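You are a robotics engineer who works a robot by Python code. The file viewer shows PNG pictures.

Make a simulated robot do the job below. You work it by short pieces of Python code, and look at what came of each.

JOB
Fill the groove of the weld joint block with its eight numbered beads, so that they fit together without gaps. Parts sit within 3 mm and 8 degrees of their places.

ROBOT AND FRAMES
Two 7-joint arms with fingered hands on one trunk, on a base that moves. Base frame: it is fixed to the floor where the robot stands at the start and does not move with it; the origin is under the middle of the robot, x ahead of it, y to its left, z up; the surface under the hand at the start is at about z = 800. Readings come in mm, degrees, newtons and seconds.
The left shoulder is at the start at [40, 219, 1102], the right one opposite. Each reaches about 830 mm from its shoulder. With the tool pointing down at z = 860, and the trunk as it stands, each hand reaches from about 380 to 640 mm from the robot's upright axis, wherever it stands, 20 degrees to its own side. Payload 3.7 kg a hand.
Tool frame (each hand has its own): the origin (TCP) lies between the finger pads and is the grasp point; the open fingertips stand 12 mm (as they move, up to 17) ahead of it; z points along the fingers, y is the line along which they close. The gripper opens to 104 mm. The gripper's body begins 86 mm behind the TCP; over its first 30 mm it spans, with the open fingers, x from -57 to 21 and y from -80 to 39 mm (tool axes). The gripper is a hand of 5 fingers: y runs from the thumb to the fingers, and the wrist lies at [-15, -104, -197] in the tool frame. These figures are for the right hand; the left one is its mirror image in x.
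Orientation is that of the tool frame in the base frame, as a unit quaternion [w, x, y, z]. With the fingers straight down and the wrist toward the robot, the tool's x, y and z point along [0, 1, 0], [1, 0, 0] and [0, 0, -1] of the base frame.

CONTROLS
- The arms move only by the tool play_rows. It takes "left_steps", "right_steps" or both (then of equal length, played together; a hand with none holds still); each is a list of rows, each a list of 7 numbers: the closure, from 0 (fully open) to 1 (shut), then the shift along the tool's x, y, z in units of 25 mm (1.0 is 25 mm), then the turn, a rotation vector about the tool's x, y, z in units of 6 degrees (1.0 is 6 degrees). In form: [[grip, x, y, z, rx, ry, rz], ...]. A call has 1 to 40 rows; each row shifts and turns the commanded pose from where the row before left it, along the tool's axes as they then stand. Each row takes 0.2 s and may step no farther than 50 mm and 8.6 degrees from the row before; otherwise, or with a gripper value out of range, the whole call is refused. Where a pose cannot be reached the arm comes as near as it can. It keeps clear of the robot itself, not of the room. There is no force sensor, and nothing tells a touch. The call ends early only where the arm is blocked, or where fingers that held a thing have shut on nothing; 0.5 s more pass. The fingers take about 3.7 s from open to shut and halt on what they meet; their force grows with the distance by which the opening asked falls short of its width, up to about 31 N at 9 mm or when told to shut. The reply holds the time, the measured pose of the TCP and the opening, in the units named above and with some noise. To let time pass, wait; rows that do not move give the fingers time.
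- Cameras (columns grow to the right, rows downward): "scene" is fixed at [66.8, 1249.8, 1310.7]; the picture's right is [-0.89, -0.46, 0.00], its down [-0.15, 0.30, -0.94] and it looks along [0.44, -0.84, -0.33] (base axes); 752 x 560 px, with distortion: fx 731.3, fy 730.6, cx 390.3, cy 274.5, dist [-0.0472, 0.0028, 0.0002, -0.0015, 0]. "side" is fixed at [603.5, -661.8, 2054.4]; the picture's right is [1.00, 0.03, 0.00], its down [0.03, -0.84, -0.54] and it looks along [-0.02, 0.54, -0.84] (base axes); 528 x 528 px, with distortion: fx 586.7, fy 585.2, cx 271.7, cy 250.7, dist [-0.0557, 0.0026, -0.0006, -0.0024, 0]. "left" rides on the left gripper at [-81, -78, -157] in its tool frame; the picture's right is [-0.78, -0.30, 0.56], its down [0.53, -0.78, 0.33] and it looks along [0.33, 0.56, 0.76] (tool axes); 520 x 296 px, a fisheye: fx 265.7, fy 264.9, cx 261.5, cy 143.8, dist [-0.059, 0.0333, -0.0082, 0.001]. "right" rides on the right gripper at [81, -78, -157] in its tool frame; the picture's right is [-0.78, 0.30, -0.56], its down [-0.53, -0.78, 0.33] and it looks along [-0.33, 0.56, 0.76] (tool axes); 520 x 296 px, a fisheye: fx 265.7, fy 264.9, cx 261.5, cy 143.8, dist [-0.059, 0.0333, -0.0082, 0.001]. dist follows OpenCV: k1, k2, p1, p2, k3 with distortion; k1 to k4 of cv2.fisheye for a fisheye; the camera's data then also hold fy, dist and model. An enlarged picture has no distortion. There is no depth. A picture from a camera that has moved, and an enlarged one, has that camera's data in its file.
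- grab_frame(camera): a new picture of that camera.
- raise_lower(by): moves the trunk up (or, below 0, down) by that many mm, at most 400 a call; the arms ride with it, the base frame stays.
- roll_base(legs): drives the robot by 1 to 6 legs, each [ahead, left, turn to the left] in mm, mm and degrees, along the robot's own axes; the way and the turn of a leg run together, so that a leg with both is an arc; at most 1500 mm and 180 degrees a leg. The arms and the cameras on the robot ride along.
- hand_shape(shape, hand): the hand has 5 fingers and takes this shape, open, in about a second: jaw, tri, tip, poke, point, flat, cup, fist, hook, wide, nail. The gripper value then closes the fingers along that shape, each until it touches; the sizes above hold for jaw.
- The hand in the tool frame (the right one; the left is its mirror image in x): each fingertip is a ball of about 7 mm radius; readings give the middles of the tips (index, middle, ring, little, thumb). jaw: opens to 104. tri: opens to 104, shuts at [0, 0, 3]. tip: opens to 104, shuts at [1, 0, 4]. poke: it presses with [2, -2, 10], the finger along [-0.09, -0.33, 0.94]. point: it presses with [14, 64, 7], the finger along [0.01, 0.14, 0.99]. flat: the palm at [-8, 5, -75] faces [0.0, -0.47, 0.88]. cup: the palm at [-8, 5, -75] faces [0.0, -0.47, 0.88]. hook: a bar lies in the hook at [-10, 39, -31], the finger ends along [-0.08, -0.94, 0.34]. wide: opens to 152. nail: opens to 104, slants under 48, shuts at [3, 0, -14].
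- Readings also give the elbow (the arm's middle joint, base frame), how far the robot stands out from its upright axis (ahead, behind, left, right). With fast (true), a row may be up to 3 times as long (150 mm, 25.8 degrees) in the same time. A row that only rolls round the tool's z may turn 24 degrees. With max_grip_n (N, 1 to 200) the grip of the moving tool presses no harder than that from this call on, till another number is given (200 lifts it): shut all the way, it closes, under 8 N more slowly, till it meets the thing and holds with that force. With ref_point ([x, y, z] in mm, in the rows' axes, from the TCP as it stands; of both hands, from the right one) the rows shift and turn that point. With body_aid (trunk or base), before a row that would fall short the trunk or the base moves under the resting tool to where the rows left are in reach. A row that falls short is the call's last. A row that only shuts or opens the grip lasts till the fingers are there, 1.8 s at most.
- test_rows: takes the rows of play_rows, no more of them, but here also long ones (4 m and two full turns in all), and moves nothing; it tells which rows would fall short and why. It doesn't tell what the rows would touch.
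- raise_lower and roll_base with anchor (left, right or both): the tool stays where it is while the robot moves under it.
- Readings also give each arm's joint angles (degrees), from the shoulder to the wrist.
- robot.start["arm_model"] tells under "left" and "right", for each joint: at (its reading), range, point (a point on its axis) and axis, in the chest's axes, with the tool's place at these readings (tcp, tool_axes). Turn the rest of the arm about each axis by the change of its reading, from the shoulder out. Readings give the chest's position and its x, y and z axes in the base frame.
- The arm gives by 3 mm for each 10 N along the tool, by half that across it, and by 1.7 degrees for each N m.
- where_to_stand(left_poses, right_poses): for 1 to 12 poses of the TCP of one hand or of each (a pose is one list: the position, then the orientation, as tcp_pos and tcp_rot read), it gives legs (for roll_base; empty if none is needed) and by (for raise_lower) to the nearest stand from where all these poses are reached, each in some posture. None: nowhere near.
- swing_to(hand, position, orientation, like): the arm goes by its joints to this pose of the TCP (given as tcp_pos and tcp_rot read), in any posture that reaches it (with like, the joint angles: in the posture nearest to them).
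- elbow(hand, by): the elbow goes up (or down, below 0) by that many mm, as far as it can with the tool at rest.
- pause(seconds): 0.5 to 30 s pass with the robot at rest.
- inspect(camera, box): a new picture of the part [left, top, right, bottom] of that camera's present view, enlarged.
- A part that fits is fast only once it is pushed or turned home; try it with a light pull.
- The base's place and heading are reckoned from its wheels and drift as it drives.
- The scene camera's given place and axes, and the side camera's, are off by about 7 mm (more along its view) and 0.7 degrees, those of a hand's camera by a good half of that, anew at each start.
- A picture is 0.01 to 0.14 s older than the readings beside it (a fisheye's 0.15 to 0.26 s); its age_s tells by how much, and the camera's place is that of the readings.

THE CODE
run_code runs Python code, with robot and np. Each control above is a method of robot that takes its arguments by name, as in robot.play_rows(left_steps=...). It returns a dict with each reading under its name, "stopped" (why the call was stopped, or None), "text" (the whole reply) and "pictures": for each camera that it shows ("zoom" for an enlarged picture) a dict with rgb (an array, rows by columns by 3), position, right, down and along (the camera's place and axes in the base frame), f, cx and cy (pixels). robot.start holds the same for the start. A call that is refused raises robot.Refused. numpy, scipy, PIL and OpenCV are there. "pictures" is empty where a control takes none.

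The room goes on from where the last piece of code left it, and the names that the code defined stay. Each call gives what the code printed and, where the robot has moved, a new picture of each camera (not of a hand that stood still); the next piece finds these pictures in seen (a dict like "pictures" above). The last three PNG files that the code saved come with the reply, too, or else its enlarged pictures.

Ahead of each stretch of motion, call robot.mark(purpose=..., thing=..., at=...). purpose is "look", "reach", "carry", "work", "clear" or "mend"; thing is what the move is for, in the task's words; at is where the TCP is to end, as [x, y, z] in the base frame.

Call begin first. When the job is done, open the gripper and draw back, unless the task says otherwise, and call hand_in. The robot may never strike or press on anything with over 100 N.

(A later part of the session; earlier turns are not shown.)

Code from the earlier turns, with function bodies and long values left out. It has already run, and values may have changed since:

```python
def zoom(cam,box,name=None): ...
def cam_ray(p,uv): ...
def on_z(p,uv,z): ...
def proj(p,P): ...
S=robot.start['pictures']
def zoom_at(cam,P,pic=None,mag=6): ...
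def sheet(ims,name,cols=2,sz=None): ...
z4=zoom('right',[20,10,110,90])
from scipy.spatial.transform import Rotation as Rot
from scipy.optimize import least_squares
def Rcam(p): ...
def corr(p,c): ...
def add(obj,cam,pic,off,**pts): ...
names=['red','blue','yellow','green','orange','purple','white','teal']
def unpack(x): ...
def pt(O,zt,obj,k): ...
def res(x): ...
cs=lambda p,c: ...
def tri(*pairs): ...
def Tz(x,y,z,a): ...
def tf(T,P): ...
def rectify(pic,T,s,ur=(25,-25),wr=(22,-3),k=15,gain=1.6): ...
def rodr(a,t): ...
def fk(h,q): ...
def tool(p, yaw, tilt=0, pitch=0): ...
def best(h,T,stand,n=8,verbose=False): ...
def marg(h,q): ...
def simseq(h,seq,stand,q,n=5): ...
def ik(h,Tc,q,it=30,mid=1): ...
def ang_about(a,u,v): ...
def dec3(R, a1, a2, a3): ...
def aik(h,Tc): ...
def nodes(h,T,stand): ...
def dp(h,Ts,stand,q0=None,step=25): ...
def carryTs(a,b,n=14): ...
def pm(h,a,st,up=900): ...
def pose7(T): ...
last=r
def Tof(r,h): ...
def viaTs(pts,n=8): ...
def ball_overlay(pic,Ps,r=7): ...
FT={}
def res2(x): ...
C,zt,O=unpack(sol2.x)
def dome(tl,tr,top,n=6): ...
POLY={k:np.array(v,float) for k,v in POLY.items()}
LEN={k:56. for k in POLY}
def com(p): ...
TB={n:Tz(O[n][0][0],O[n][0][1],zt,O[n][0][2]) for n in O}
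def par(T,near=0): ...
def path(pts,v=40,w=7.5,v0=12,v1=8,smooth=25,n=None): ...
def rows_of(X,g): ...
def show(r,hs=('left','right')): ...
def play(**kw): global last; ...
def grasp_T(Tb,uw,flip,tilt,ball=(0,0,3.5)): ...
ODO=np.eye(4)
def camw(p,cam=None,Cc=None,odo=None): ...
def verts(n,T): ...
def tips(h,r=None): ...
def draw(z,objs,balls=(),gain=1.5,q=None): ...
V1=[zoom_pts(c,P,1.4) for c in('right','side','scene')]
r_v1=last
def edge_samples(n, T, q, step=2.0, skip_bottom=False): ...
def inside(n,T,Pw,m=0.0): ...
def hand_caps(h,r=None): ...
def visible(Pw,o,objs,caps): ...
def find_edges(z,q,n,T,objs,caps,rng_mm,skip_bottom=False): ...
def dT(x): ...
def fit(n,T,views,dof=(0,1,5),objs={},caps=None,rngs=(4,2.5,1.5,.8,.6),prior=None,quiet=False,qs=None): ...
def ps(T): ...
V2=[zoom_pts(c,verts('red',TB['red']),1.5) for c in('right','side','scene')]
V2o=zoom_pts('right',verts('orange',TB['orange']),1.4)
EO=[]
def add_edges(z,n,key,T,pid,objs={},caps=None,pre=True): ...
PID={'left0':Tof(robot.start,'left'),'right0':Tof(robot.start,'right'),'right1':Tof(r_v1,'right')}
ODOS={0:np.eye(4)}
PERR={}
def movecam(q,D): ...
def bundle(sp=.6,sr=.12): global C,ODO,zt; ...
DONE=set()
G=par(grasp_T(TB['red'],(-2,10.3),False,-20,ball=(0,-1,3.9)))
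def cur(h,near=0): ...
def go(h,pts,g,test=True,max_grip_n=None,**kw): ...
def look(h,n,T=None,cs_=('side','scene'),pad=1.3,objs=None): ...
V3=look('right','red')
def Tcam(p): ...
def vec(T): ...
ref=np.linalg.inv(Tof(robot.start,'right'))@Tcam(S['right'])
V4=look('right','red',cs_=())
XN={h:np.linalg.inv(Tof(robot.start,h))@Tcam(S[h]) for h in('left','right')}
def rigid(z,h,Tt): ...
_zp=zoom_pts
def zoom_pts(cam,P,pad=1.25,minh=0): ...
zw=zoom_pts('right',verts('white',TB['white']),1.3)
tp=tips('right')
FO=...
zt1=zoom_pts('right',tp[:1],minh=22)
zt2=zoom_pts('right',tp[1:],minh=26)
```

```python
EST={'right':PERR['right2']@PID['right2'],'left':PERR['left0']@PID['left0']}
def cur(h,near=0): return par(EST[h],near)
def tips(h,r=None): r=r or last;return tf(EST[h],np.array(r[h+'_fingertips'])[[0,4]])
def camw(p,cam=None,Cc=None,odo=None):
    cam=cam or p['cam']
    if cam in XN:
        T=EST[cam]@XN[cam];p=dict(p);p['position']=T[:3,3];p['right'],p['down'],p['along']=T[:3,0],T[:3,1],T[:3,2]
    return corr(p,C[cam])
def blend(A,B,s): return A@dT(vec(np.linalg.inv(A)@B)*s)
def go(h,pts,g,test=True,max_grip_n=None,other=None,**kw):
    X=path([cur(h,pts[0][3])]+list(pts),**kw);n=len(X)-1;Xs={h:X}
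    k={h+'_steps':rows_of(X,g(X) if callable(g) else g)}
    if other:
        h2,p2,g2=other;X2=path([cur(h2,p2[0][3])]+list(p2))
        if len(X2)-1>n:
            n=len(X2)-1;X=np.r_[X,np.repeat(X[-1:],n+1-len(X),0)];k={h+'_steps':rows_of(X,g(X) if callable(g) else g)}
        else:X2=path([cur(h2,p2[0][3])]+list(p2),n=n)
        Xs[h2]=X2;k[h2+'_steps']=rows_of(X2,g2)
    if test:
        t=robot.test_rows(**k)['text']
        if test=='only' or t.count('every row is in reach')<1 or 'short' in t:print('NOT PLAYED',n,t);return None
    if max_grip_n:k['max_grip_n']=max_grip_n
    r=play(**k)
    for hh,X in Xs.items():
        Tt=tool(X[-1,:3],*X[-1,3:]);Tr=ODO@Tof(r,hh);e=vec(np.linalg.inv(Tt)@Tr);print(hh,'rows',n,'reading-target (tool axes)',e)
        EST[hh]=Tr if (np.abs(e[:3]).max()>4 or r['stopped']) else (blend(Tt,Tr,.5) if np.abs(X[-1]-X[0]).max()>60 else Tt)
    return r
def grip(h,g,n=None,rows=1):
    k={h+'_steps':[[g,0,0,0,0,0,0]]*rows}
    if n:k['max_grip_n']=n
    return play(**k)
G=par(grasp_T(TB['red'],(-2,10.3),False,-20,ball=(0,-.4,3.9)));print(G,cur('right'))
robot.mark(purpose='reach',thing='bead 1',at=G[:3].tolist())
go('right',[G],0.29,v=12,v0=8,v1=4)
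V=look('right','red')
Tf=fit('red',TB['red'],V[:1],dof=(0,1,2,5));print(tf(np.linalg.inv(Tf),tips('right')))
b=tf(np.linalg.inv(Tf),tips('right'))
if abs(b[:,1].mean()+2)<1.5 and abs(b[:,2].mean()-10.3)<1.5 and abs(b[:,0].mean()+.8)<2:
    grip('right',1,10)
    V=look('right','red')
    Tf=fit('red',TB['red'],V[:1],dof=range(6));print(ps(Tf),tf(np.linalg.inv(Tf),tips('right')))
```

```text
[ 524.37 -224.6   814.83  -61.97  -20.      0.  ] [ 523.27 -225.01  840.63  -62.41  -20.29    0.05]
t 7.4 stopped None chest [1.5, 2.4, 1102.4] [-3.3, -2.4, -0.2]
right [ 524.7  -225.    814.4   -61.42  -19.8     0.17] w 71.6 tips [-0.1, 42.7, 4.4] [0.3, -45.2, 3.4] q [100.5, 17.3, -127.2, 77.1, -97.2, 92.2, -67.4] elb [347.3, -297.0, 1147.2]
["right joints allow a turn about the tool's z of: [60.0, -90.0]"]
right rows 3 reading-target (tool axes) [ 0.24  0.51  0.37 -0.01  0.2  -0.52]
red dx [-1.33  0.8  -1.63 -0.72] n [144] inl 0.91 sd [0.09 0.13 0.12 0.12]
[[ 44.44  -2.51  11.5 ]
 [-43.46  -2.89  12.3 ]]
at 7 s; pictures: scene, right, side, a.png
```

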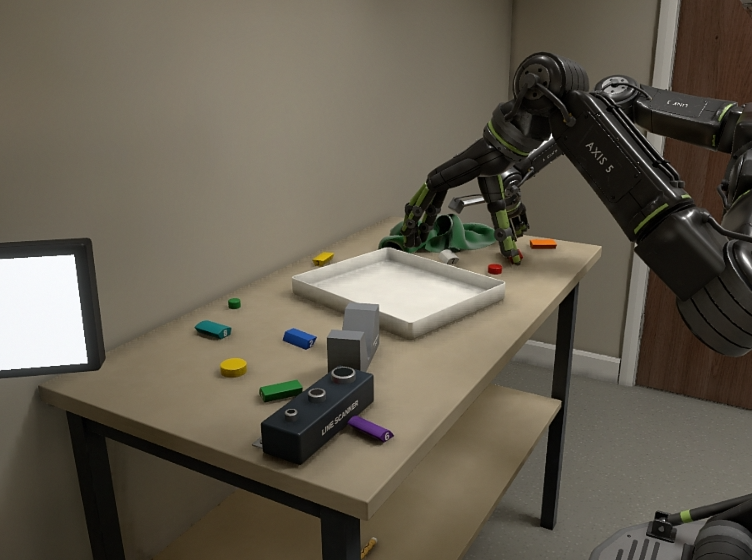

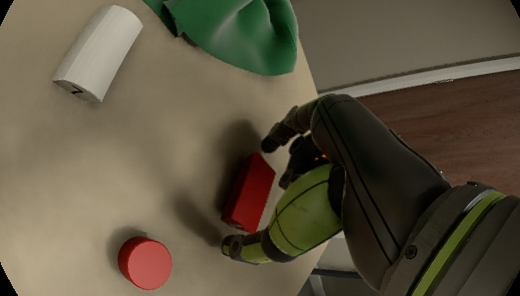

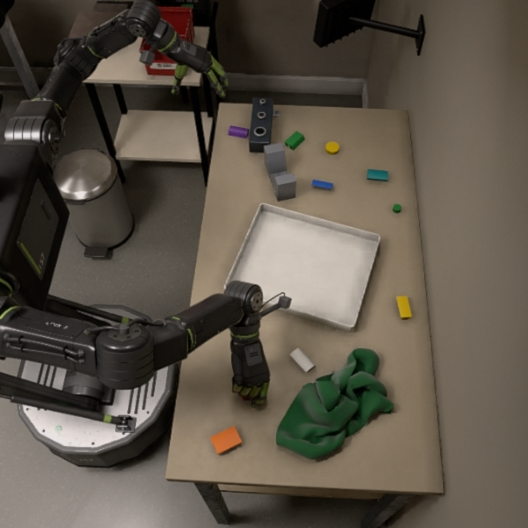

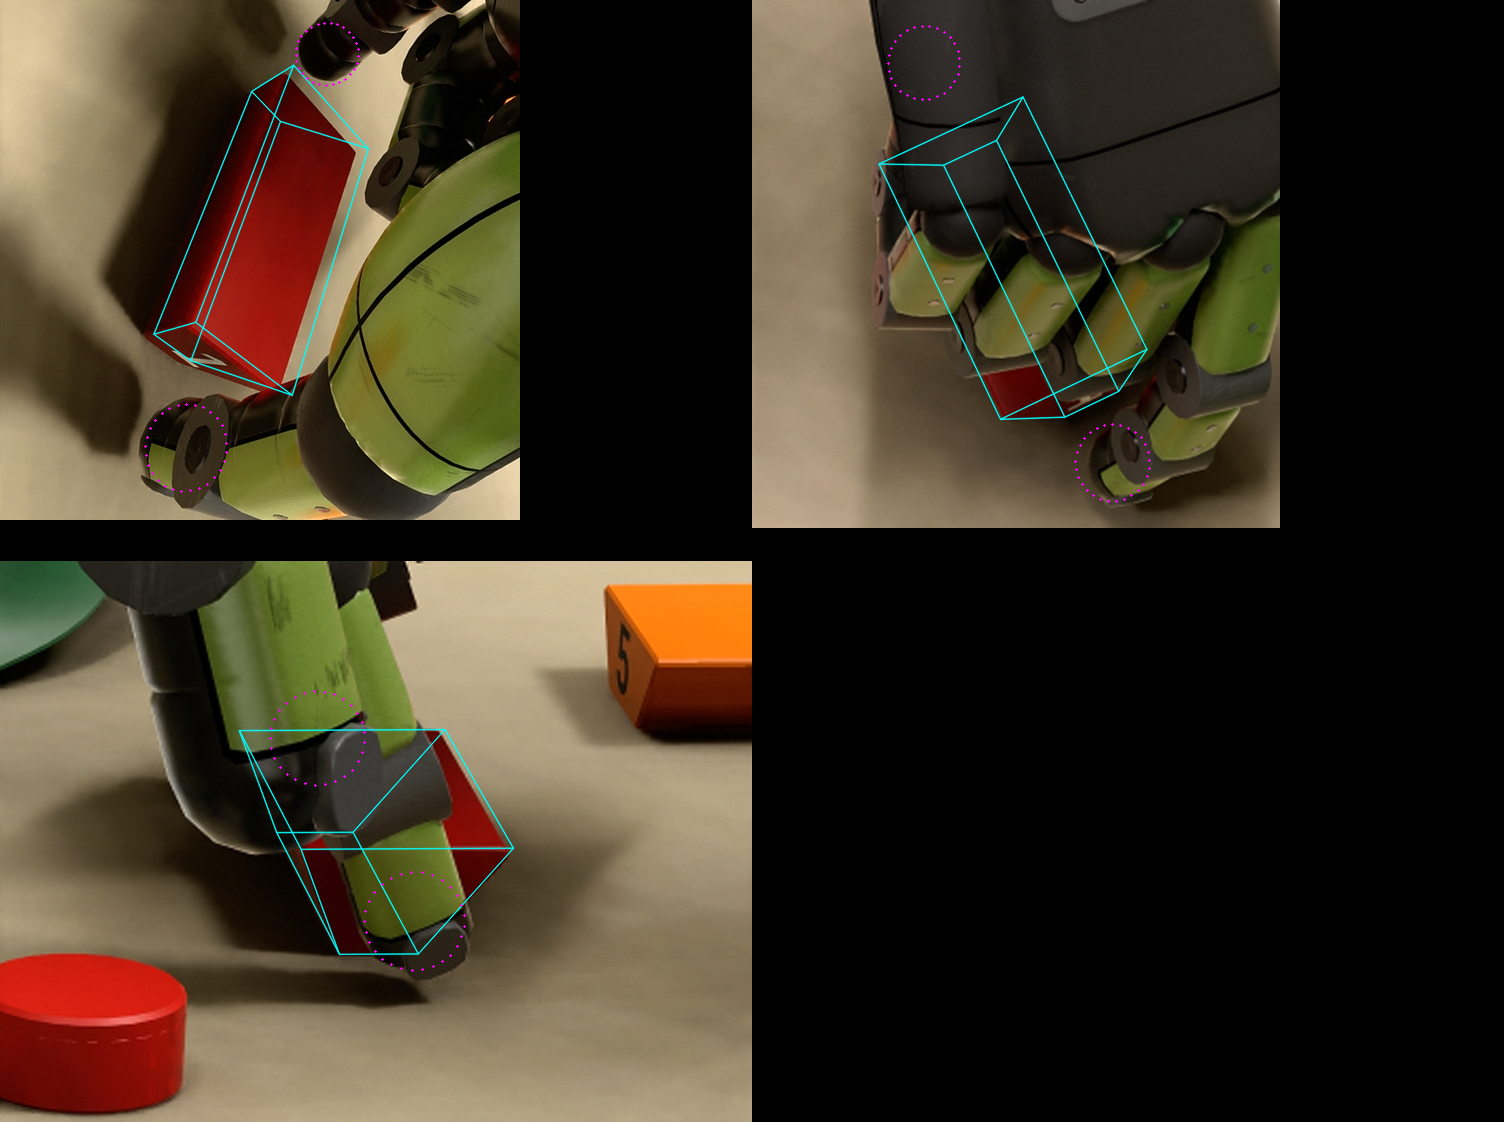

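```python
def draw(z,objs,balls=(),gain=1.5,q=None,_d=draw): return _d(z,objs,balls,float(gain),q)
grip('right',1,10)
V=look('right','red')
Tf=fit('red',Tf,V[:1],dof=range(6));print(ps(Tf),tf(np.linalg.inv(Tf),tips('right')))
sheet([draw(V[0],{'red':Tf},tips('right')),draw(V[0],{}),draw(V[1],{'red':TB['red']},tips('right')),draw(V[2],{'red':TB['red']},tips('right'))],'a.png')
```

```text
t 8.9 stopped None chest [1.5, 2.4, 1102.4] [-3.3, -2.4, -0.2]
right [ 524.7  -224.7   814.5   -61.42  -19.8     0.17] w 49.7 tips [0.1, 30.0, 4.1] [-0.1, -35.9, 3.0] q [100.5, 17.3, -127.2, 77.2, -97.1, 92.2, -67.4] elb [347.3, -297.0, 1147.2]
["right joints allow a turn about the tool's z of: [60.0, -90.0]"]
red dx [-2.33  1.63  4.76  2.2   1.97 -2.47] n [123] inl 0.95 sd [0.19 0.28 0.28 0.16 0.27 0.22]
[ 525.45 -219.21  804.07  -65.12    2.01    2.16] [[ 34.2   -2.59   8.18]
 [-31.61  -6.07   7.1 ]]
at 9 s; pictures: scene, right, side, a.png
```

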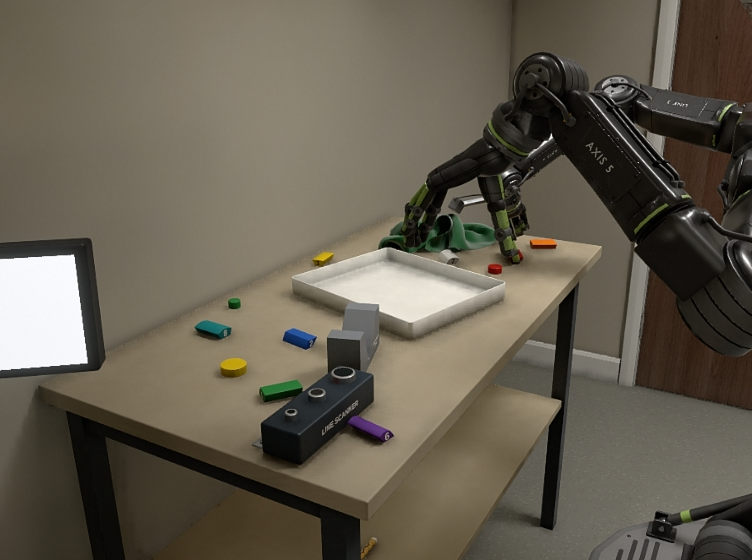

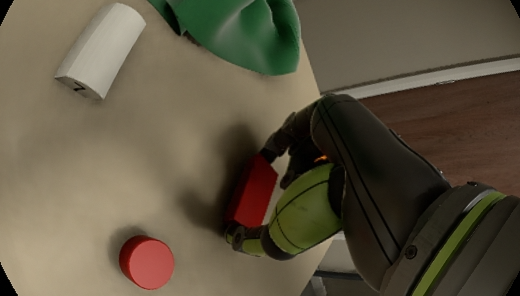

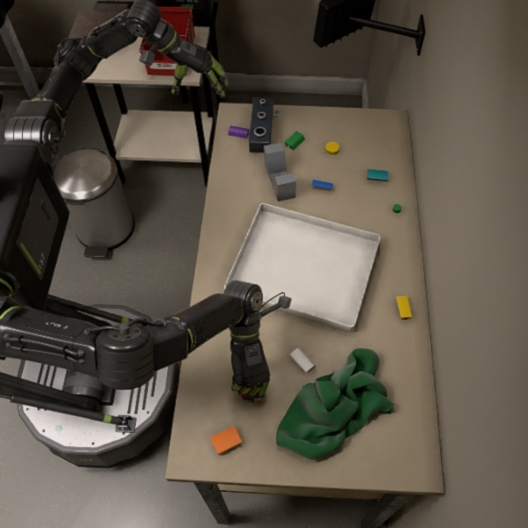

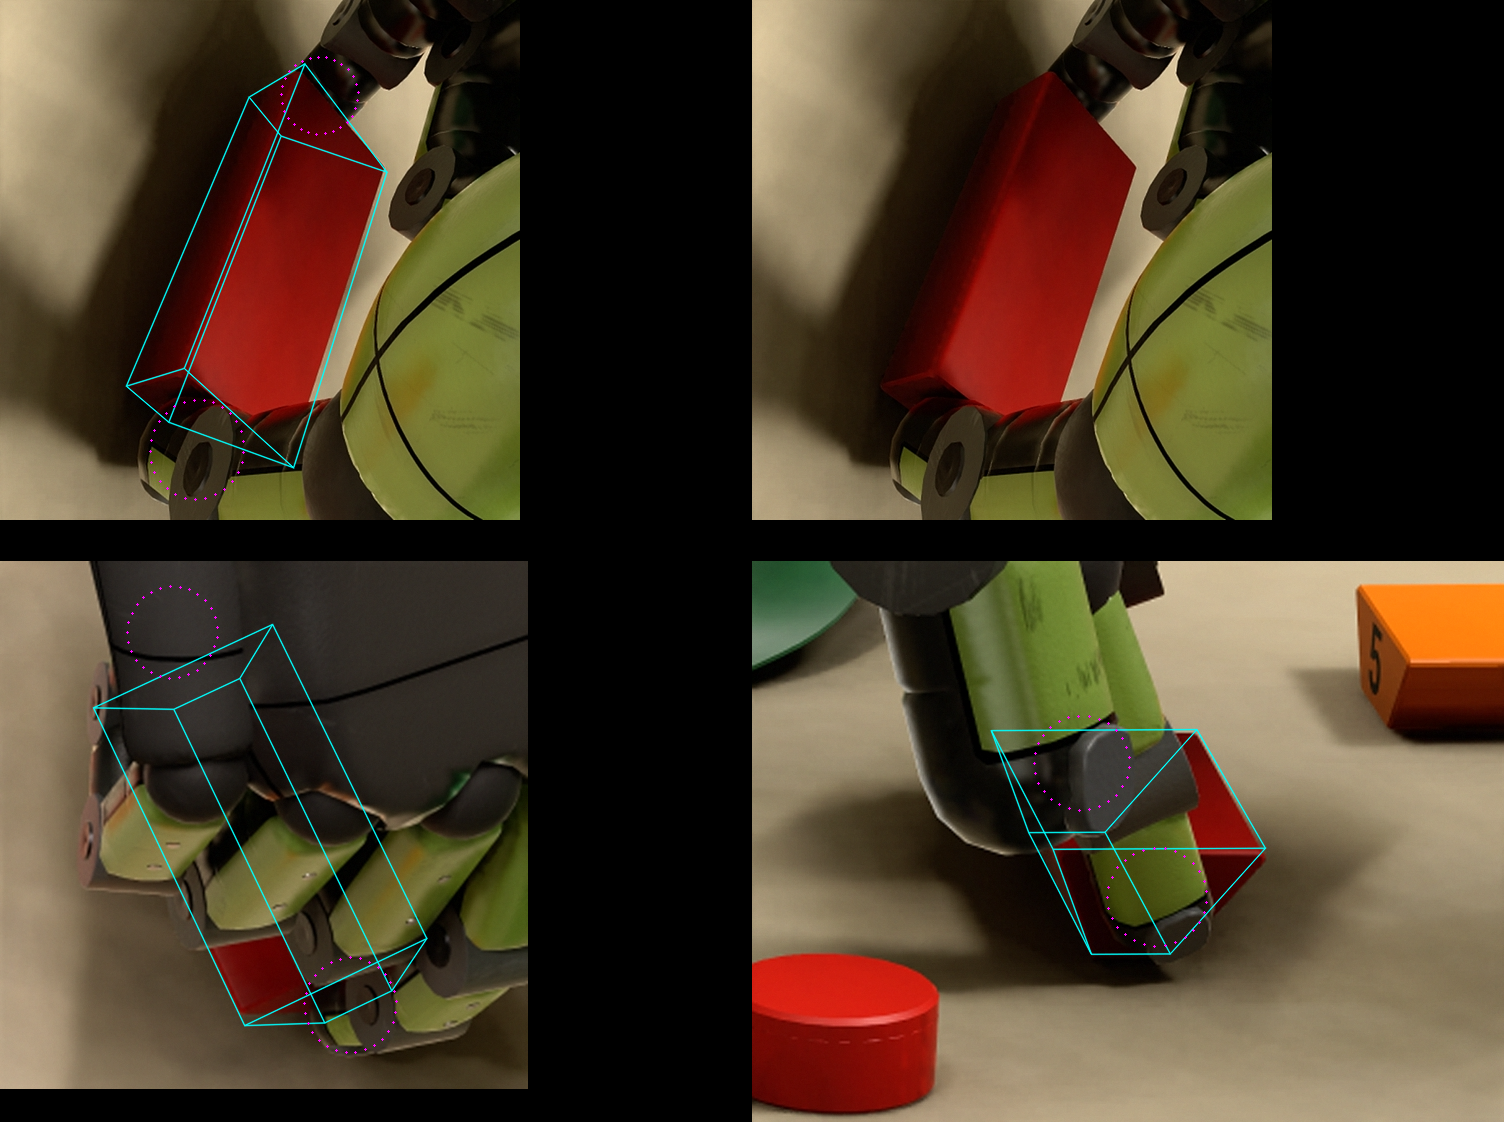

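```python
robot.mark(purpose='carry',thing='bead 1',at=[582,377,826])
c=cur('right')
go('right',[c+[0,0,70,0,0,0],[480,-90,930,-35,-20,0],[419,47,930,-9,-20,0]],1,v0=5,v=36)
INH=np.linalg.inv(tool(G[:3],*G[3:]))@TB['red']@Tz(-2.5,0,0,0)
Tp=EST['right']@INH
V=look('right','red',Tp)
Tf=fit('red',Tp,V[:1],dof=range(6));print(vec(np.linalg.inv(Tp)@Tf),tf(np.linalg.inv(Tf),tips('right')))
sheet([draw(V[0],{'red':Tf},tips('right')),draw(V[0],{}),draw(V[1],{'red':Tf},tips('right')),draw(V[2],{'red':Tf},tips('right'))],'a.png')
sd=cs(S['side'],'side');sc=cs(S['scene'],'scene')
print('cart foot',on_z(sd,(207,182),0),'pedal',on_z(sd,(97,256),20),'lamp',tri((sd,(322,46)),(sc,(100,368))))
```

```text
t 12.2 stopped None chest [1.4, 3.1, 1100.8] [-3.3, -2.4, -0.2]
right [417.7   46.1  930.6   -8.99 -19.98  -0.51] w 48.6 tips [0.1, 30.0, 4.1] [-0.1, -35.9, 3.0] q [108.1, -5.0, -102.8, 97.3, -104.3, 102.2, -78.9] elb [339.6, -170.2, 1196.1]
["right joints allow a turn about the tool's z of: [50.0, -80.0]"]
right rows 14 reading-target (tool axes) [-1.23 -1.14 -0.19 -0.52  0.02 -0.01]
red dx [-1.45  1.68  2.92  1.72  1.14 -1.92] n [125] inl 0.92 sd [0.21 0.3  0.29 0.17 0.3  0.24]
[-1.57  1.96  2.98  1.72  1.14 -1.92] [[ 34.43  -2.56   7.88]
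 [-31.45  -4.56   7.7 ]]
cart foot [[ 252.07 1005.96    0.  ]] pedal [[-159.96  588.29   20.  ]] lamp (array([695.25, 755.81, 940.72]), [4.0, 4.0])
at 12 s; pictures: scene, right, side, a.png
```

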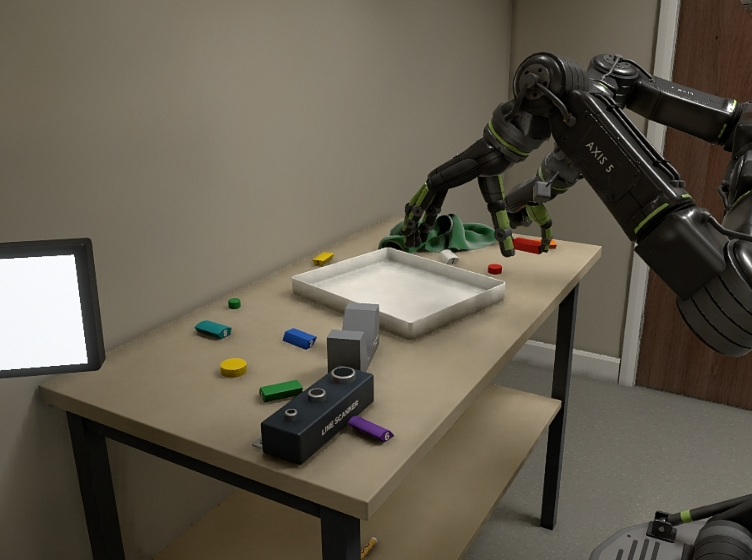

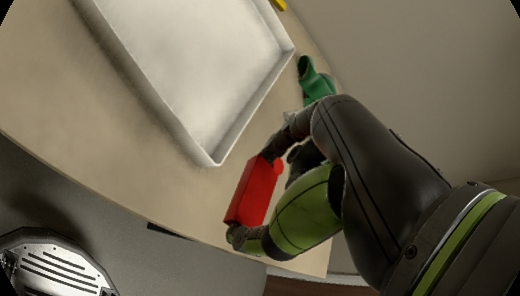

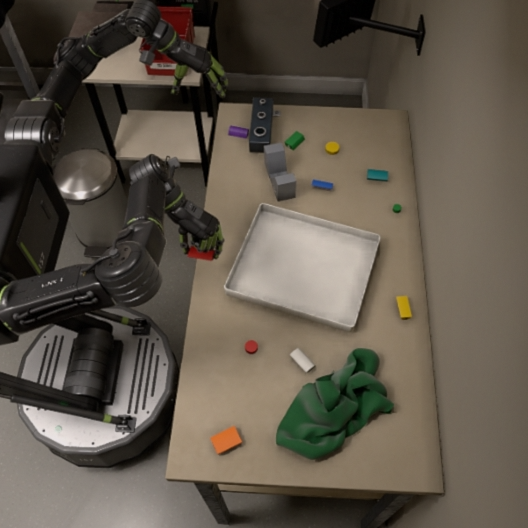

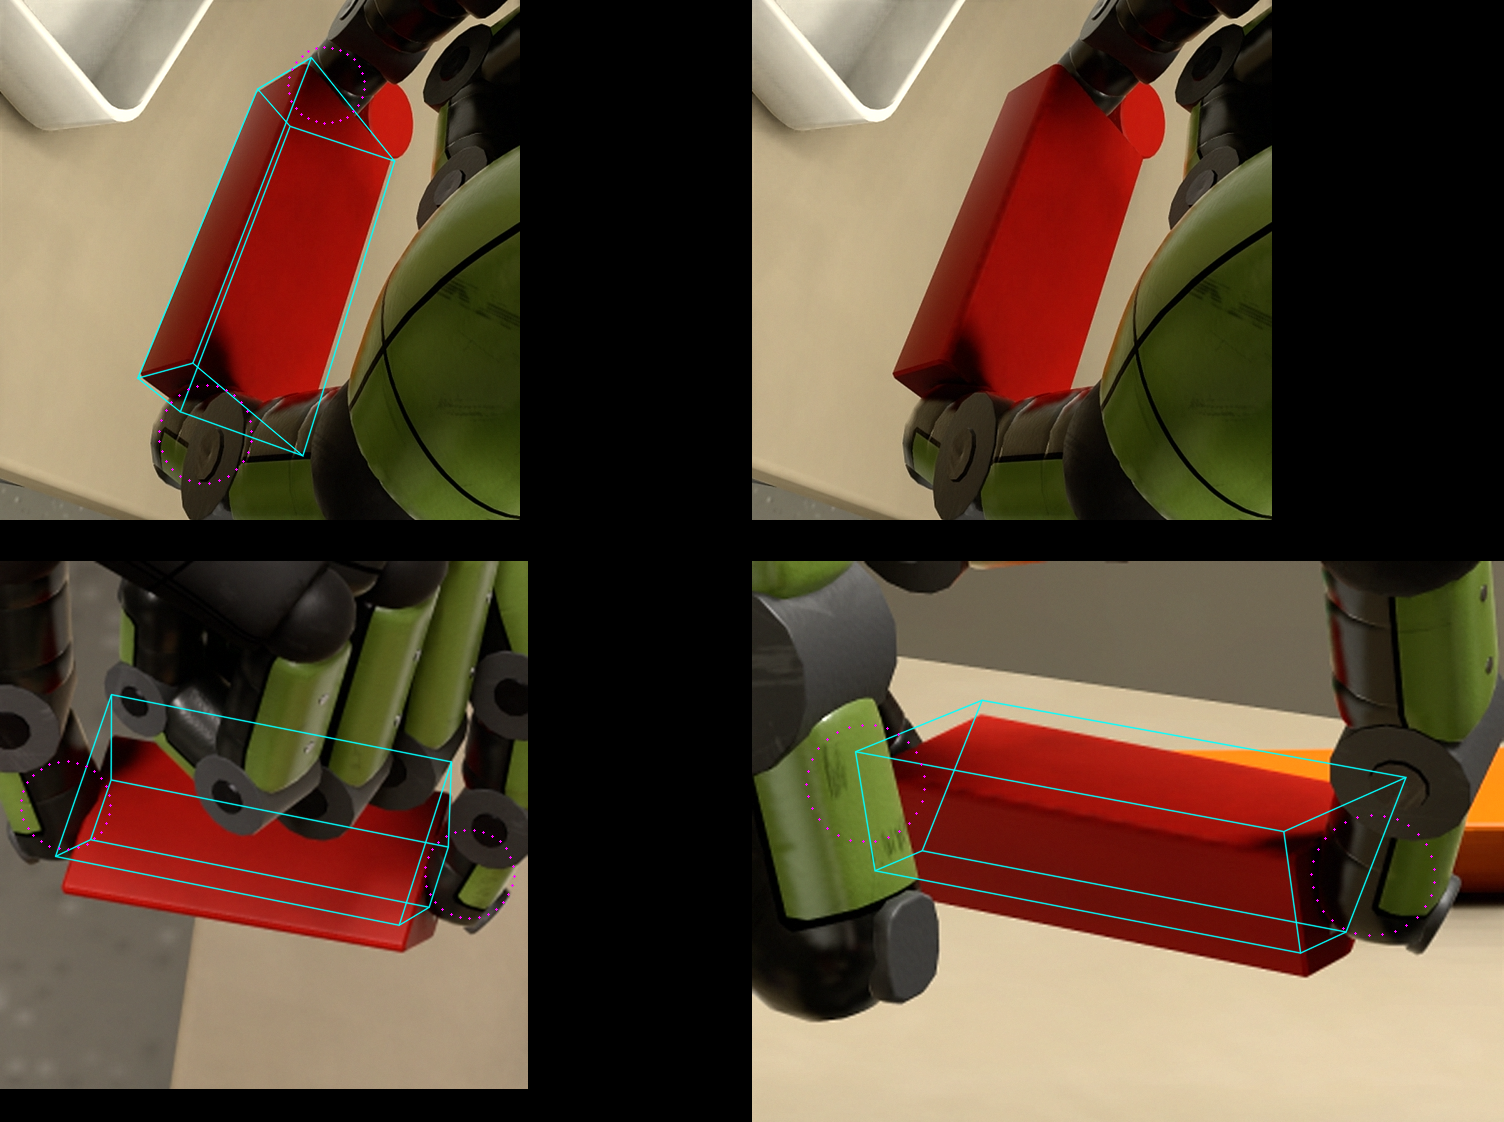

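```python
def joint(h,views,free,static,held=None,hp=(1,1,1,.3,.3,.3),rngs=(4,2.5,1.5,.9,.6),quiet=False):
    # free: {name:(T,prior)}; held: name of the one that rides with hand h
    E0=EST[h].copy();ns=list(free);x=np.zeros(6+6*len(ns));cc={}
    for n in ns:c=np.eye(4);c[:3,3]=np.r_[0,com(POLY[n])];cc[n]=(c,np.linalg.inv(c))
    def mk(x):
        Eh=E0@dT(x[:6]);o=dict(static)
        for i,n in enumerate(ns):
            T=free[n][0]@cc[n][0]@dT(x[6+6*i:12+6*i])@cc[n][1];o[n]=Eh@np.linalg.inv(E0)@T if n==held else T
        return Eh,o
    pr=np.concatenate([hp]+[free[n][1] for n in ns])
    for rg in rngs:
        EST[h],o=mk(x);caps=hand_caps('left')+hand_caps('right');M=[]
        for iz,z in enumerate(views):
            for n in o:
                m=find_edges(z,camw(z),n,o[n],{k:v for k,v in o.items() if k!=n or n=='block'},caps,rg)
                if m is not None and len(m['P'])>5:M.append((iz,n,m))
        def f(x):
            EST[h],o=mk(x);qs=[camw(z) for z in views];R=[]
            for iz,n,m in M:
                r=((proj(qs[iz],tf(o[n],m['P']))-m['uv'])*m['n']).sum(1)/max(.7,m['k']*.2*max(1,rg))
                R.append(np.sign(r)*np.sqrt(np.log1p(r*r))*m['w']*.35)
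            return np.concatenate(R+[x/pr])
        s=least_squares(f,x,x_scale=pr,max_nfev=20);x=s.x
    EST[h],o=mk(x)
    if not quiet:
        sdv=np.sqrt(np.diag(np.linalg.inv(s.jac.T@s.jac)));print('hand',x[:6],'sd',sdv[:6])
        for i,n in enumerate(ns):print(n,x[6+6*i:12+6*i],'sd',sdv[6+6*i:12+6*i])
        print([(views[iz]['cam'],n,len(m['P'])) for iz,n,m in M])
    return o
_hc=hand_caps
def hand_caps(h,r=None):
    r=r or last;T=EST[h];f=np.array(r[h+'_fingertips']);s=np.array([1 if h=='right' else -1,1,1]);i,t=f[0],f[4]
    L=[(i,i+[0,2,-18],8),(i+[0,2,-18],s*[5,0,-40]+[0,i[1]*.45+20,0],10),(s*[5,0,-40]+[0,i[1]*.45+20,0],s*[10,22,-72],11),(t,t*[1,1,0]+[0,0,-22],10),(t*[1,1,0]+[0,0,-22],t*[1,.6,0]+[0,-16,-52],12),(t*[1,.6,0]+[0,-16,-52],s*[5,-35,-100],17)]
    for k in(1,2,3):
        L+=[(f[k],f[k]+[0,14,12],10),(f[k]+[0,14,12],f[k]+[0,34,14],10),(f[k]+[0,34,14],f[k]+[0,26,-30],11)] if r[h+'_shape']=='tip' else [(f[k],f[k]+[0,-35,-70],11)]
    for x in(-40,-15,8):L.append((s*[x,18,-80],s*[x*.6-6,-45,-125],18))
    L.append((s*[-15,-45,-125],s*[-15,-104,-197],42))
    return [(tf(T,a)[0],tf(T,b)[0],rr) for a,b,rr in L]
for k in names:LEN[k]=56.2
o=joint('right',V,{'red':(Tp,[1.5,1.5,1.5,3,2,2])},{},held='red')
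INH=np.linalg.inv(EST['right'])@o['red'];print(tf(np.linalg.inv(o['red']),tips('right')),ps(o['red']))
sheet([draw(z,o,tips('right')) for z in V],'a.png')
T_before=EST['right'].copy();r_before=last
robot.mark(purpose='carry',thing='bead 1',at=[582,377,826])
last=robot.roll_base(legs=[[261,100,26]]);show(last);print(last['text'][-400:])
```

```text
hand [-1.07 -0.68  1.04  0.02  0.02  0.03] sd [0.33 0.39 0.58 0.29 0.28 0.26]
red [ 0.3  -1.21  0.16  0.3   0.15 -0.71] sd [0.37 0.49 0.45 0.44 0.38 0.31]
[('right', 'red', 123), ('side', 'red', 79), ('scene', 'red', 80)]
[[ 32.59  -0.35  10.  ]
 [-33.31  -0.97  10.93]] [414.88  45.22 915.88  -9.65  -0.08   0.33]
t 14.7 stopped None chest [236.2, 159.7, 1101.7] [236.1, 155.0, 25.1]
left [ 391.7   720.9  1045.4    25.16   -0.03    0.25] w 103.5 tips [-6.6, 57.8, 3.3] [0.0, -58.9, 2.3] q [2.5, 81.0, 34.7, 114.7, 83.2, -93.0, 19.4] elb [58.9, 663.4, 1066.1]
right [594.5  376.8  929.1   16.35 -19.96  -0.43] w 49.2 tips [0.2, 28.9, 4.7] [-1.9, -35.8, 3.2] q [108.1, -5.1, -102.8, 97.1, -104.3, 102.2, -78.9] elb [614.8, 146.8, 1196.5]
, -5.9, -71.6], [-1.9, -35.8, 3.2]]
right_joint angles: [108.1, -5.1, -102.8, 97.1, -104.3, 102.2, -78.9]
right_elbow: [614.8, 146.8, 1196.5]
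trunk travel left (down, up): [-339.0, 132.0]
robot x, y, heading: [236.1, 155.0, 25.1]
stands out: [473.0, 379.0, 603.0, 275.0]
chest position: [236.2, 159.7, 1101.7]
chest axes: [[0.9045, 0.4265, -0.0017], [-0.4265, 0.9045, -0.0029], [0.0003, 0.0034, 1.0]]
at 15 s; pictures: scene, right, left, side, a.png
```

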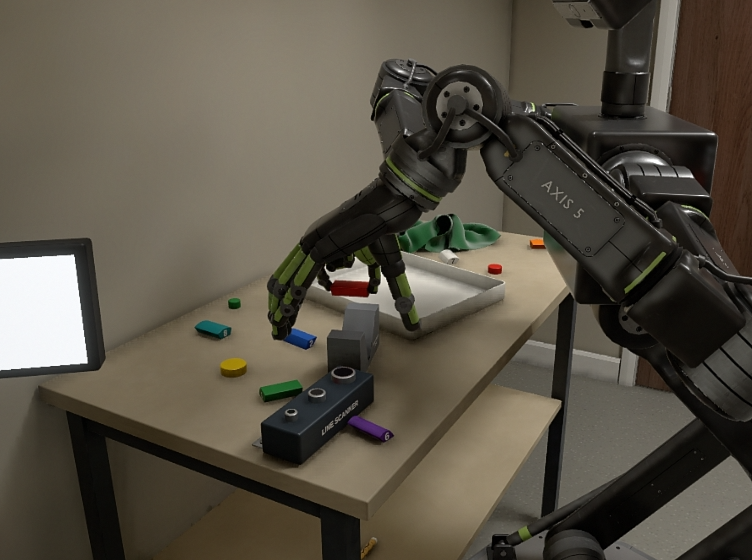

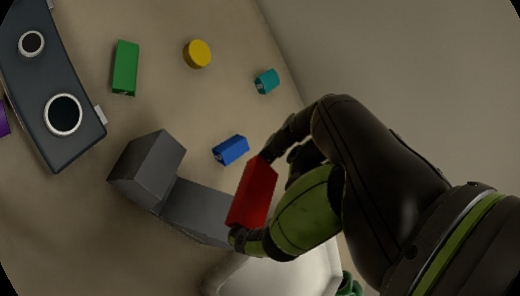

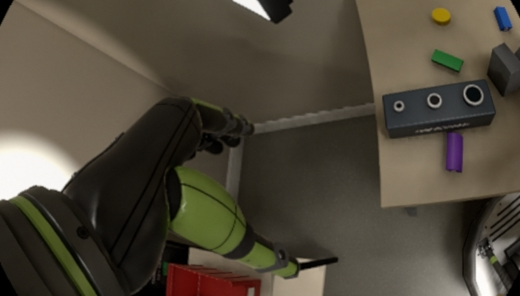

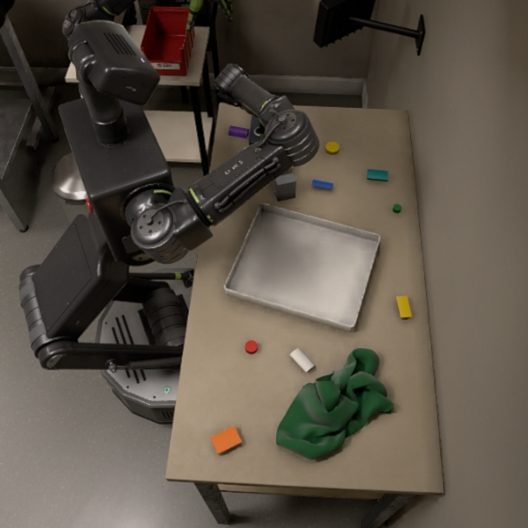

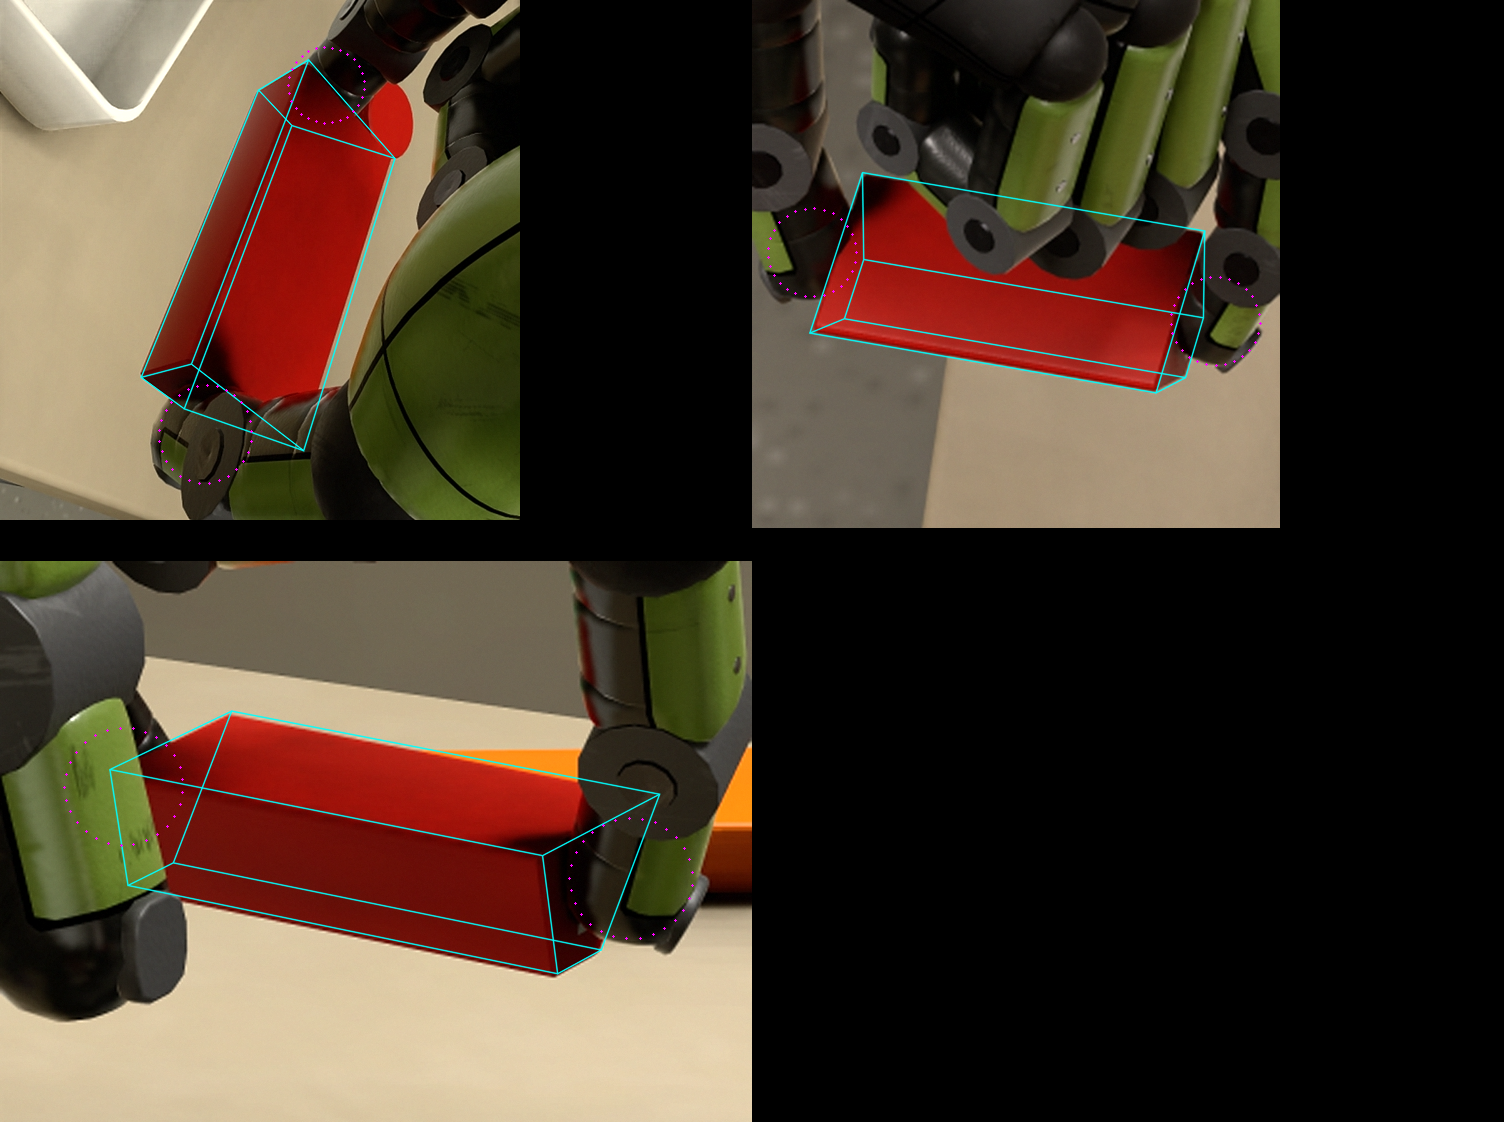

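```python
STAND=1;ODOS[1]=np.eye(4);ODO=ODOS[1]
for h in EST:EST[h]=Tof(last,h);PID[h+'3']=Tof(last,h)
DONE.add('red')
VR={n:zoom_pts('right',verts(n,TB[n]),1.15 if n=='block' else 1.6) for n in('block','green','blue','teal')}
VL={n:zoom_pts('left',verts(n,TB[n]),1.6) for n in('green','blue','purple')}
st={n:TB[n] for n in('block','green','blue','teal','purple')}
joint('right',list(VR.values()),{'red':(EST['right']@INH,[.5,.5,.5,1,1,1])},st,held='red',hp=(8,8,8,1,1,1),rngs=(8,8,6,4,2.5,1.5,.9,.6))
joint('left',list(VL.values()),{},st,hp=(8,8,8,1,1,1),rngs=(8,8,6,4,2.5,1.5,.9,.6))
sheet([draw(z,st,gain=2) for z in list(VR.values())+list(VL.values())],'a.png',cols=3)
```

```text
hand [ 0.56 -7.   -1.28 -0.06  0.18 -0.63] sd [0.13 0.14 0.25 0.06 0.06 0.03]
red [-0.34 -0.28  0.08  0.36  0.83  0.93] sd [0.33 0.32 0.35 0.72 0.77 0.67]
[('right', 'block', 270), ('right', 'blue', 167), ('right', 'red', 91), ('right', 'green', 152), ('right', 'blue', 165), ('right', 'red', 44), ('right', 'teal', 108)]
hand [  0.02 -12.02   2.41  -0.09  -0.12  -0.68] sd [0.35 0.57 0.93 0.13 0.11 0.03]
[('left', 'green', 139), ('left', 'block', 28), ('left', 'blue', 168), ('left', 'teal', 122), ('left', 'purple', 81)]
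at 15 s; pictures: a.png
```

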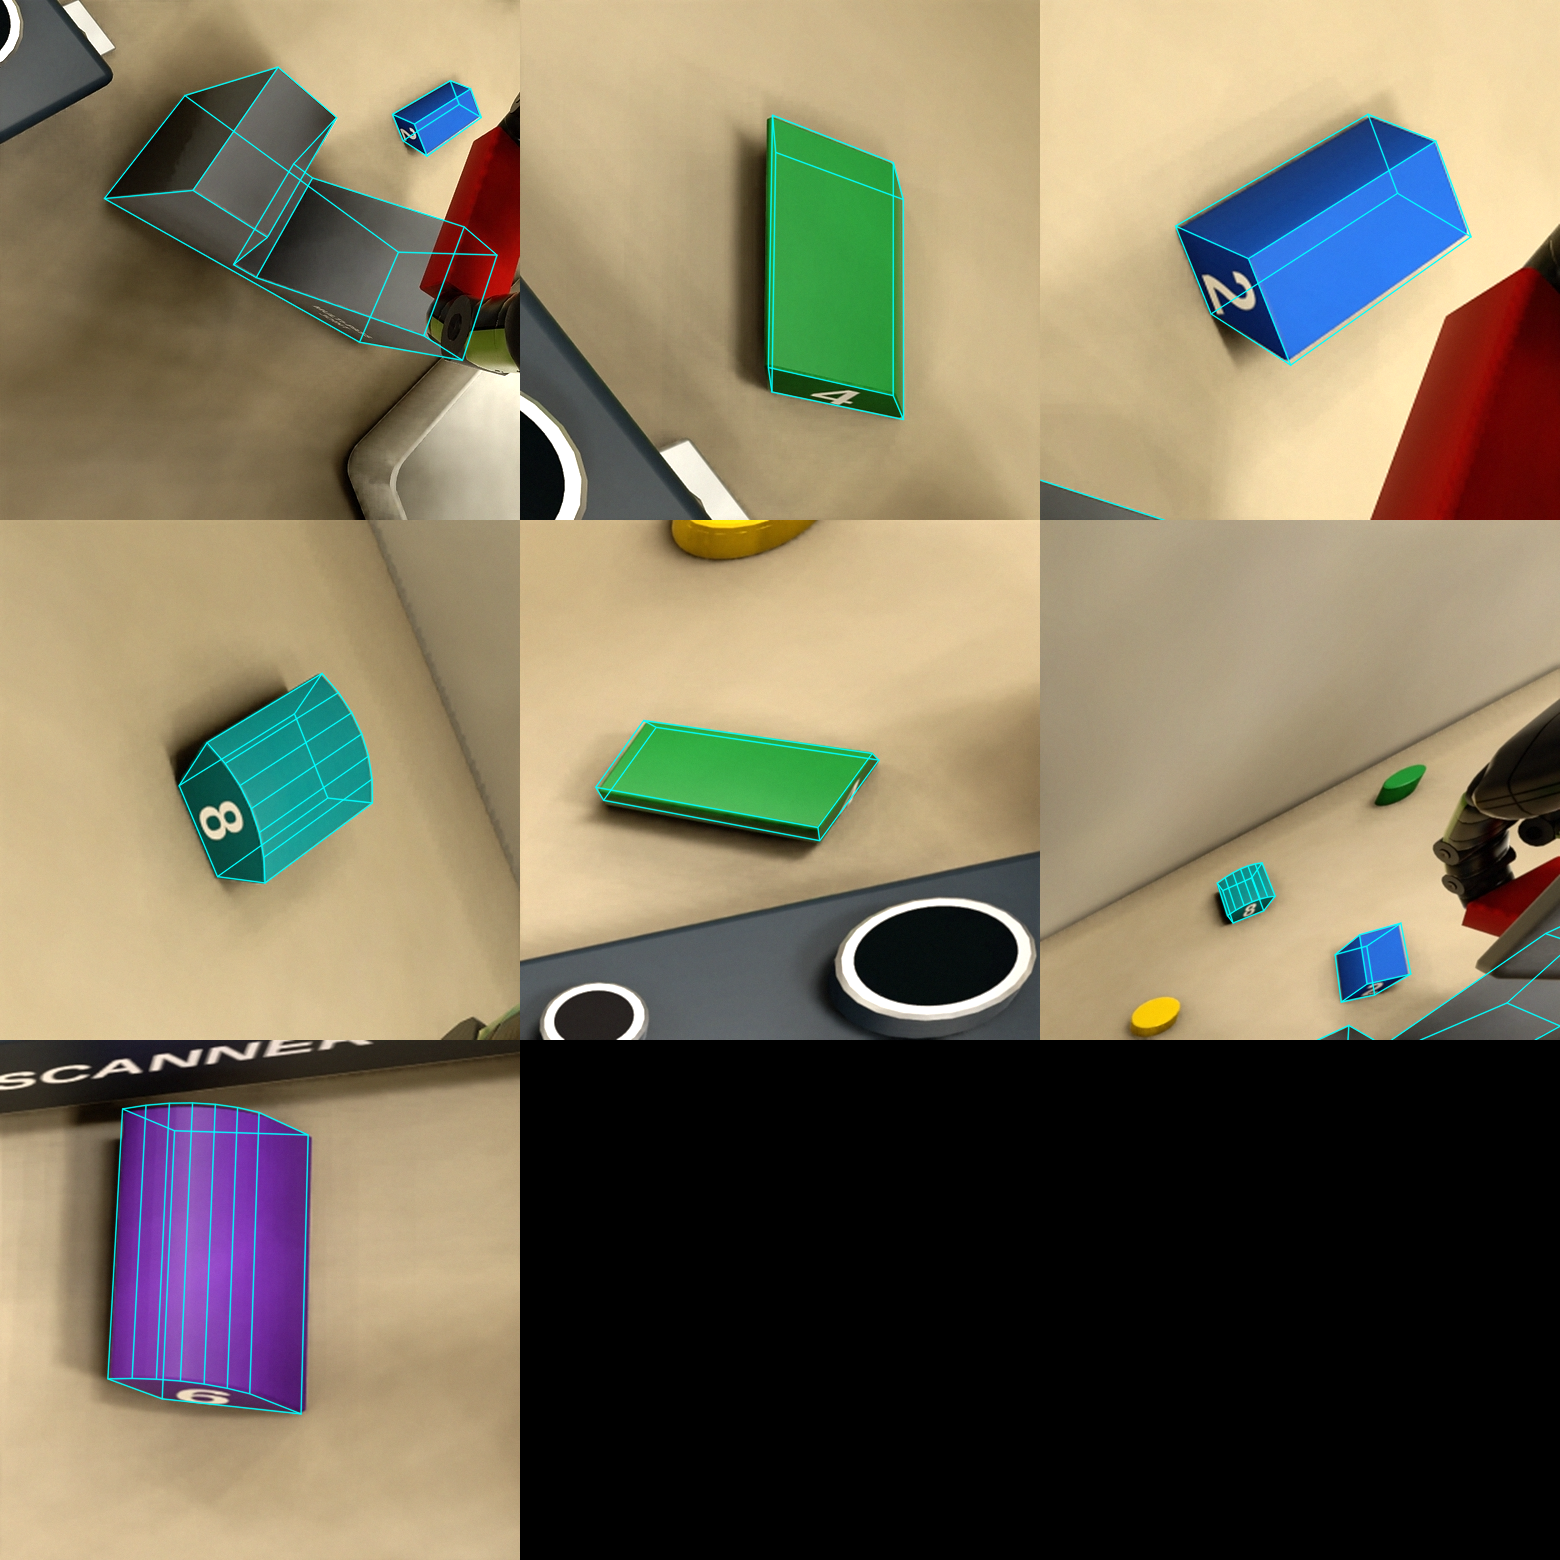

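```python
ob=dict(st);ob['red']=EST['right']@INH
for n,z in VR.items():add_edges(z,n,n,TB[n],'right3',objs=ob,pre=False)
for n,z in VL.items():add_edges(z,n,n,TB[n],'left3',objs=ob,pre=False)
add_edges(VL['blue'],'teal','teal',TB['teal'],'left3',objs=ob,pre=False)
p=ps(EST['right']@np.linalg.inv(PID['right3']));D=Tz(0,0,0,p[3]);D[:2,3]=(EST['right'][:3,3]-D[:3,:3]@PID['right3'][:3,3])[:2];ODOS[1]=D
bundle(.8,.2)
for h in EST:
    print(h,par(EST[h]));EST[h]=ODO@PERR[h+'3']@PID[h+'3'];print(par(EST[h]))
for k in TB:print(k,ps(TB[k]))
SEAT={'red':(10.9,11,0),'blue':(-0.1,27,0),'yellow':(16.0,27,180),'green':(15.4,41,0),'orange':(-9.6,41,0),'purple':(-20.6,55,180),'white':(0.7,55,0),'teal':(23.7,55,180)}
def seat(n,du=0,dw=0,da=0): u,w,a=SEAT[n];return TB['block']@Tz(da,u+du,w+dw,a)
def tgt(n,du=0,dw=0,near=17,da=0): return par(seat(n,du,dw,da)@np.linalg.inv(INH),near)
def rel(n,T):
    c=np.r_[0,com(POLY[n])];Bi=np.linalg.inv(TB['block']);R=Bi[:3,:3]@T[:3,:3]@(Bi@seat(n))[:3,:3].T
    return np.r_[tf(Bi@T,c)[0]-tf(Bi@seat(n),c)[0],np.degrees(Rot.from_matrix(R).as_rotvec())]
PLACED={}
def check(h,n,held=True,pr=(.7,.7,.7,1.5,1,1),cs_=('scene','side'),hp=(1.5,1.5,1.5,.4,.4,.4),T=None,rngs=(3,2,1.2,.8,.6),extra=()):
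    global INH,VV
    T=(EST[h]@INH if held else seat(n)) if T is None else T
    P=np.r_[verts(n,T),verts('block',TB['block'])]
    VV=[zoom_pts(h,P,1.05),zoom_pts(h,verts(n,T),1.5)]+[zoom_pts(c,P,1.1) for c in cs_]+[zoom_pts(h,verts(e,TB[e]),1.5) for e in extra]
    s={k:v for k,v in TB.items() if k not in DONE and k!=n};s.update({k:v for k,v in PLACED.items() if k!=n})
    o=joint(h,VV,{n:(T,pr)},s,held=n if held else None,hp=hp,rngs=rngs)
    if held:INH=np.linalg.inv(EST[h])@o[n];print('tips on bead',tf(np.linalg.inv(o[n]),tips(h)).tolist().__repr__() if 0 else tf(np.linalg.inv(o[n]),tips(h)).ravel())
    print('REL (a,u,w, roll,pitch,yaw)',rel(n,o[n]))
    sheet([draw(z,o,gain=1.8)[:528,(z['rgb'].shape[1]-520)//2:][:,:520] for z in VV[:4]]+[draw(z,{},gain=1.8)[:528,(z['rgb'].shape[1]-520)//2:][:,:520] for z in VV[1:3]],'a.png',cols=3)
    return o[n]
print(tgt('red'))
robot.mark(purpose='carry',thing='bead 1',at=tf(np.linalg.inv(ODO),tgt('red')[:3])[0].tolist())
go('right',[tgt('red',-6,50),tgt('red',-2,10)],1,v=22,v1=5,smooth=10)
check('right','red',cs_=('scene',))
```

```text
purple scene scene0 0.3
   purple left left0 0.56
   purple side side0 0.41
   teal scene scene0 0.33
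   teal left left0 0.3
   block side side0 0.32
   block left left0 0.36
   block right right0 0.48
   block right right3 0.73
   green right right3 0.51
   blue right right3 0.41
   teal right right3 0.43
   green left left3 0.68
   blue left left3 0.83
   purple left left3 0.77
   teal left left3 0.64
{'scene': array([  3.6 ,  -0.9 , -13.67,  -0.2 ,   0.02,   0.13]), 'side': array([-5.35,  1.22,  6.96, -0.11, -0.04,  0.16]), 'left': array([ 3.32,  0.62, -0.1 , -0.12,  0.25,  0.13]), 'right': array([ 3.75,  1.91, -3.52, -0.1 , -0.03, -0.13])} zt 800.72 scale 1.0071
sd left [0.77 0.7  0.61 0.14 0.15 0.14] right [0.53 0.56 0.5  0.13 0.12 0.13] zt 0.7326960996058086
right1 [ 0.11  0.2  -0.88] [0.34 0.24 0.14]
right2 [-0.22 -0.57  0.78] [-0.46 -0.   -0.17]
right3 [-0.    0.47  0.3 ] [-0.06  0.1   0.15]
left3 [ 0.01 -0.49 -0.11] [-0.04  0.01  0.05]
odo [-4.65 -1.67  0.12  0.69  0.    0.01]
right [587.51 375.73 930.06  17.02 -19.79  -0.26]
[587.73 375.5  929.54  16.99 -19.79  -0.37]
left [ 380.8   715.8  1043.04   25.84   -0.14    0.17]
[ 380.85  716.17 1045.49   25.81    0.03    0.24]
block [584.75 367.69 800.72  16.99   0.     0.  ]
red [ 524.77 -223.93  800.87  -61.97    0.      0.  ]
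blue [702.19 354.25 800.72 -12.38   0.     0.  ]
yellow [887.34 -19.16 800.72 -83.32   0.     0.  ]
green [627.11 507.58 800.72  52.13   0.     0.  ]
orange [ 490.93 -342.32  800.72 -151.21    0.      0.  ]
purple [461.04 535.07 800.72 -12.58   0.     0.  ]
white [ 652.67 -154.51  800.72  -47.97    0.      0.  ]
teal [852.81 386.02 800.72  -5.27   0.     0.  ]
[583.83 379.44 825.52  17.64 -20.3   -0.16]
t 16.3 stopped None chest [236.7, 160.1, 1102.2] [236.1, 155.0, 25.1]
right [591.1  376.8  833.5   16.81 -20.72  -0.32] w 49.7 tips [1.4, 29.6, 3.8] [1.2, -35.7, 3.4] q [84.9, -5.1, -99.5, 94.8, -126.7, 110.2, -81.1] elb [628.8, 151.6, 1070.7]
["right joints allow a turn about the tool's z of: [40.0, -80.0]"]
right rows 6 reading-target (tool axes) [-1.58 -0.85  2.58 -0.11 -0.41  0.14]
hand [ 1.47  1.25 -2.09 -0.16 -0.03 -0.09] sd [0.14 0.14 0.31 0.11 0.16 0.07]
red [-0.26 -0.23 -0.04 -0.09  0.31 -0.08] sd [0.31 0.46 0.4  1.03 0.64 0.41]
[('right', 'block', 175), ('right', 'teal', 30), ('right', 'red', 41), ('right', 'block', 88), ('right', 'red', 40), ('scene', 'block', 126), ('scene', 'blue', 103), ('scene', 'green', 17), ('scene', 'red', 12)]
tips on bead [ 32.42   1.24  10.05 -32.87   0.29   9.97]
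REL (a,u,w, roll,pitch,yaw) [ 0.57 -1.32 10.47 -0.33  0.12  0.01]
at 16 s; pictures: scene, right, side, a.png
```

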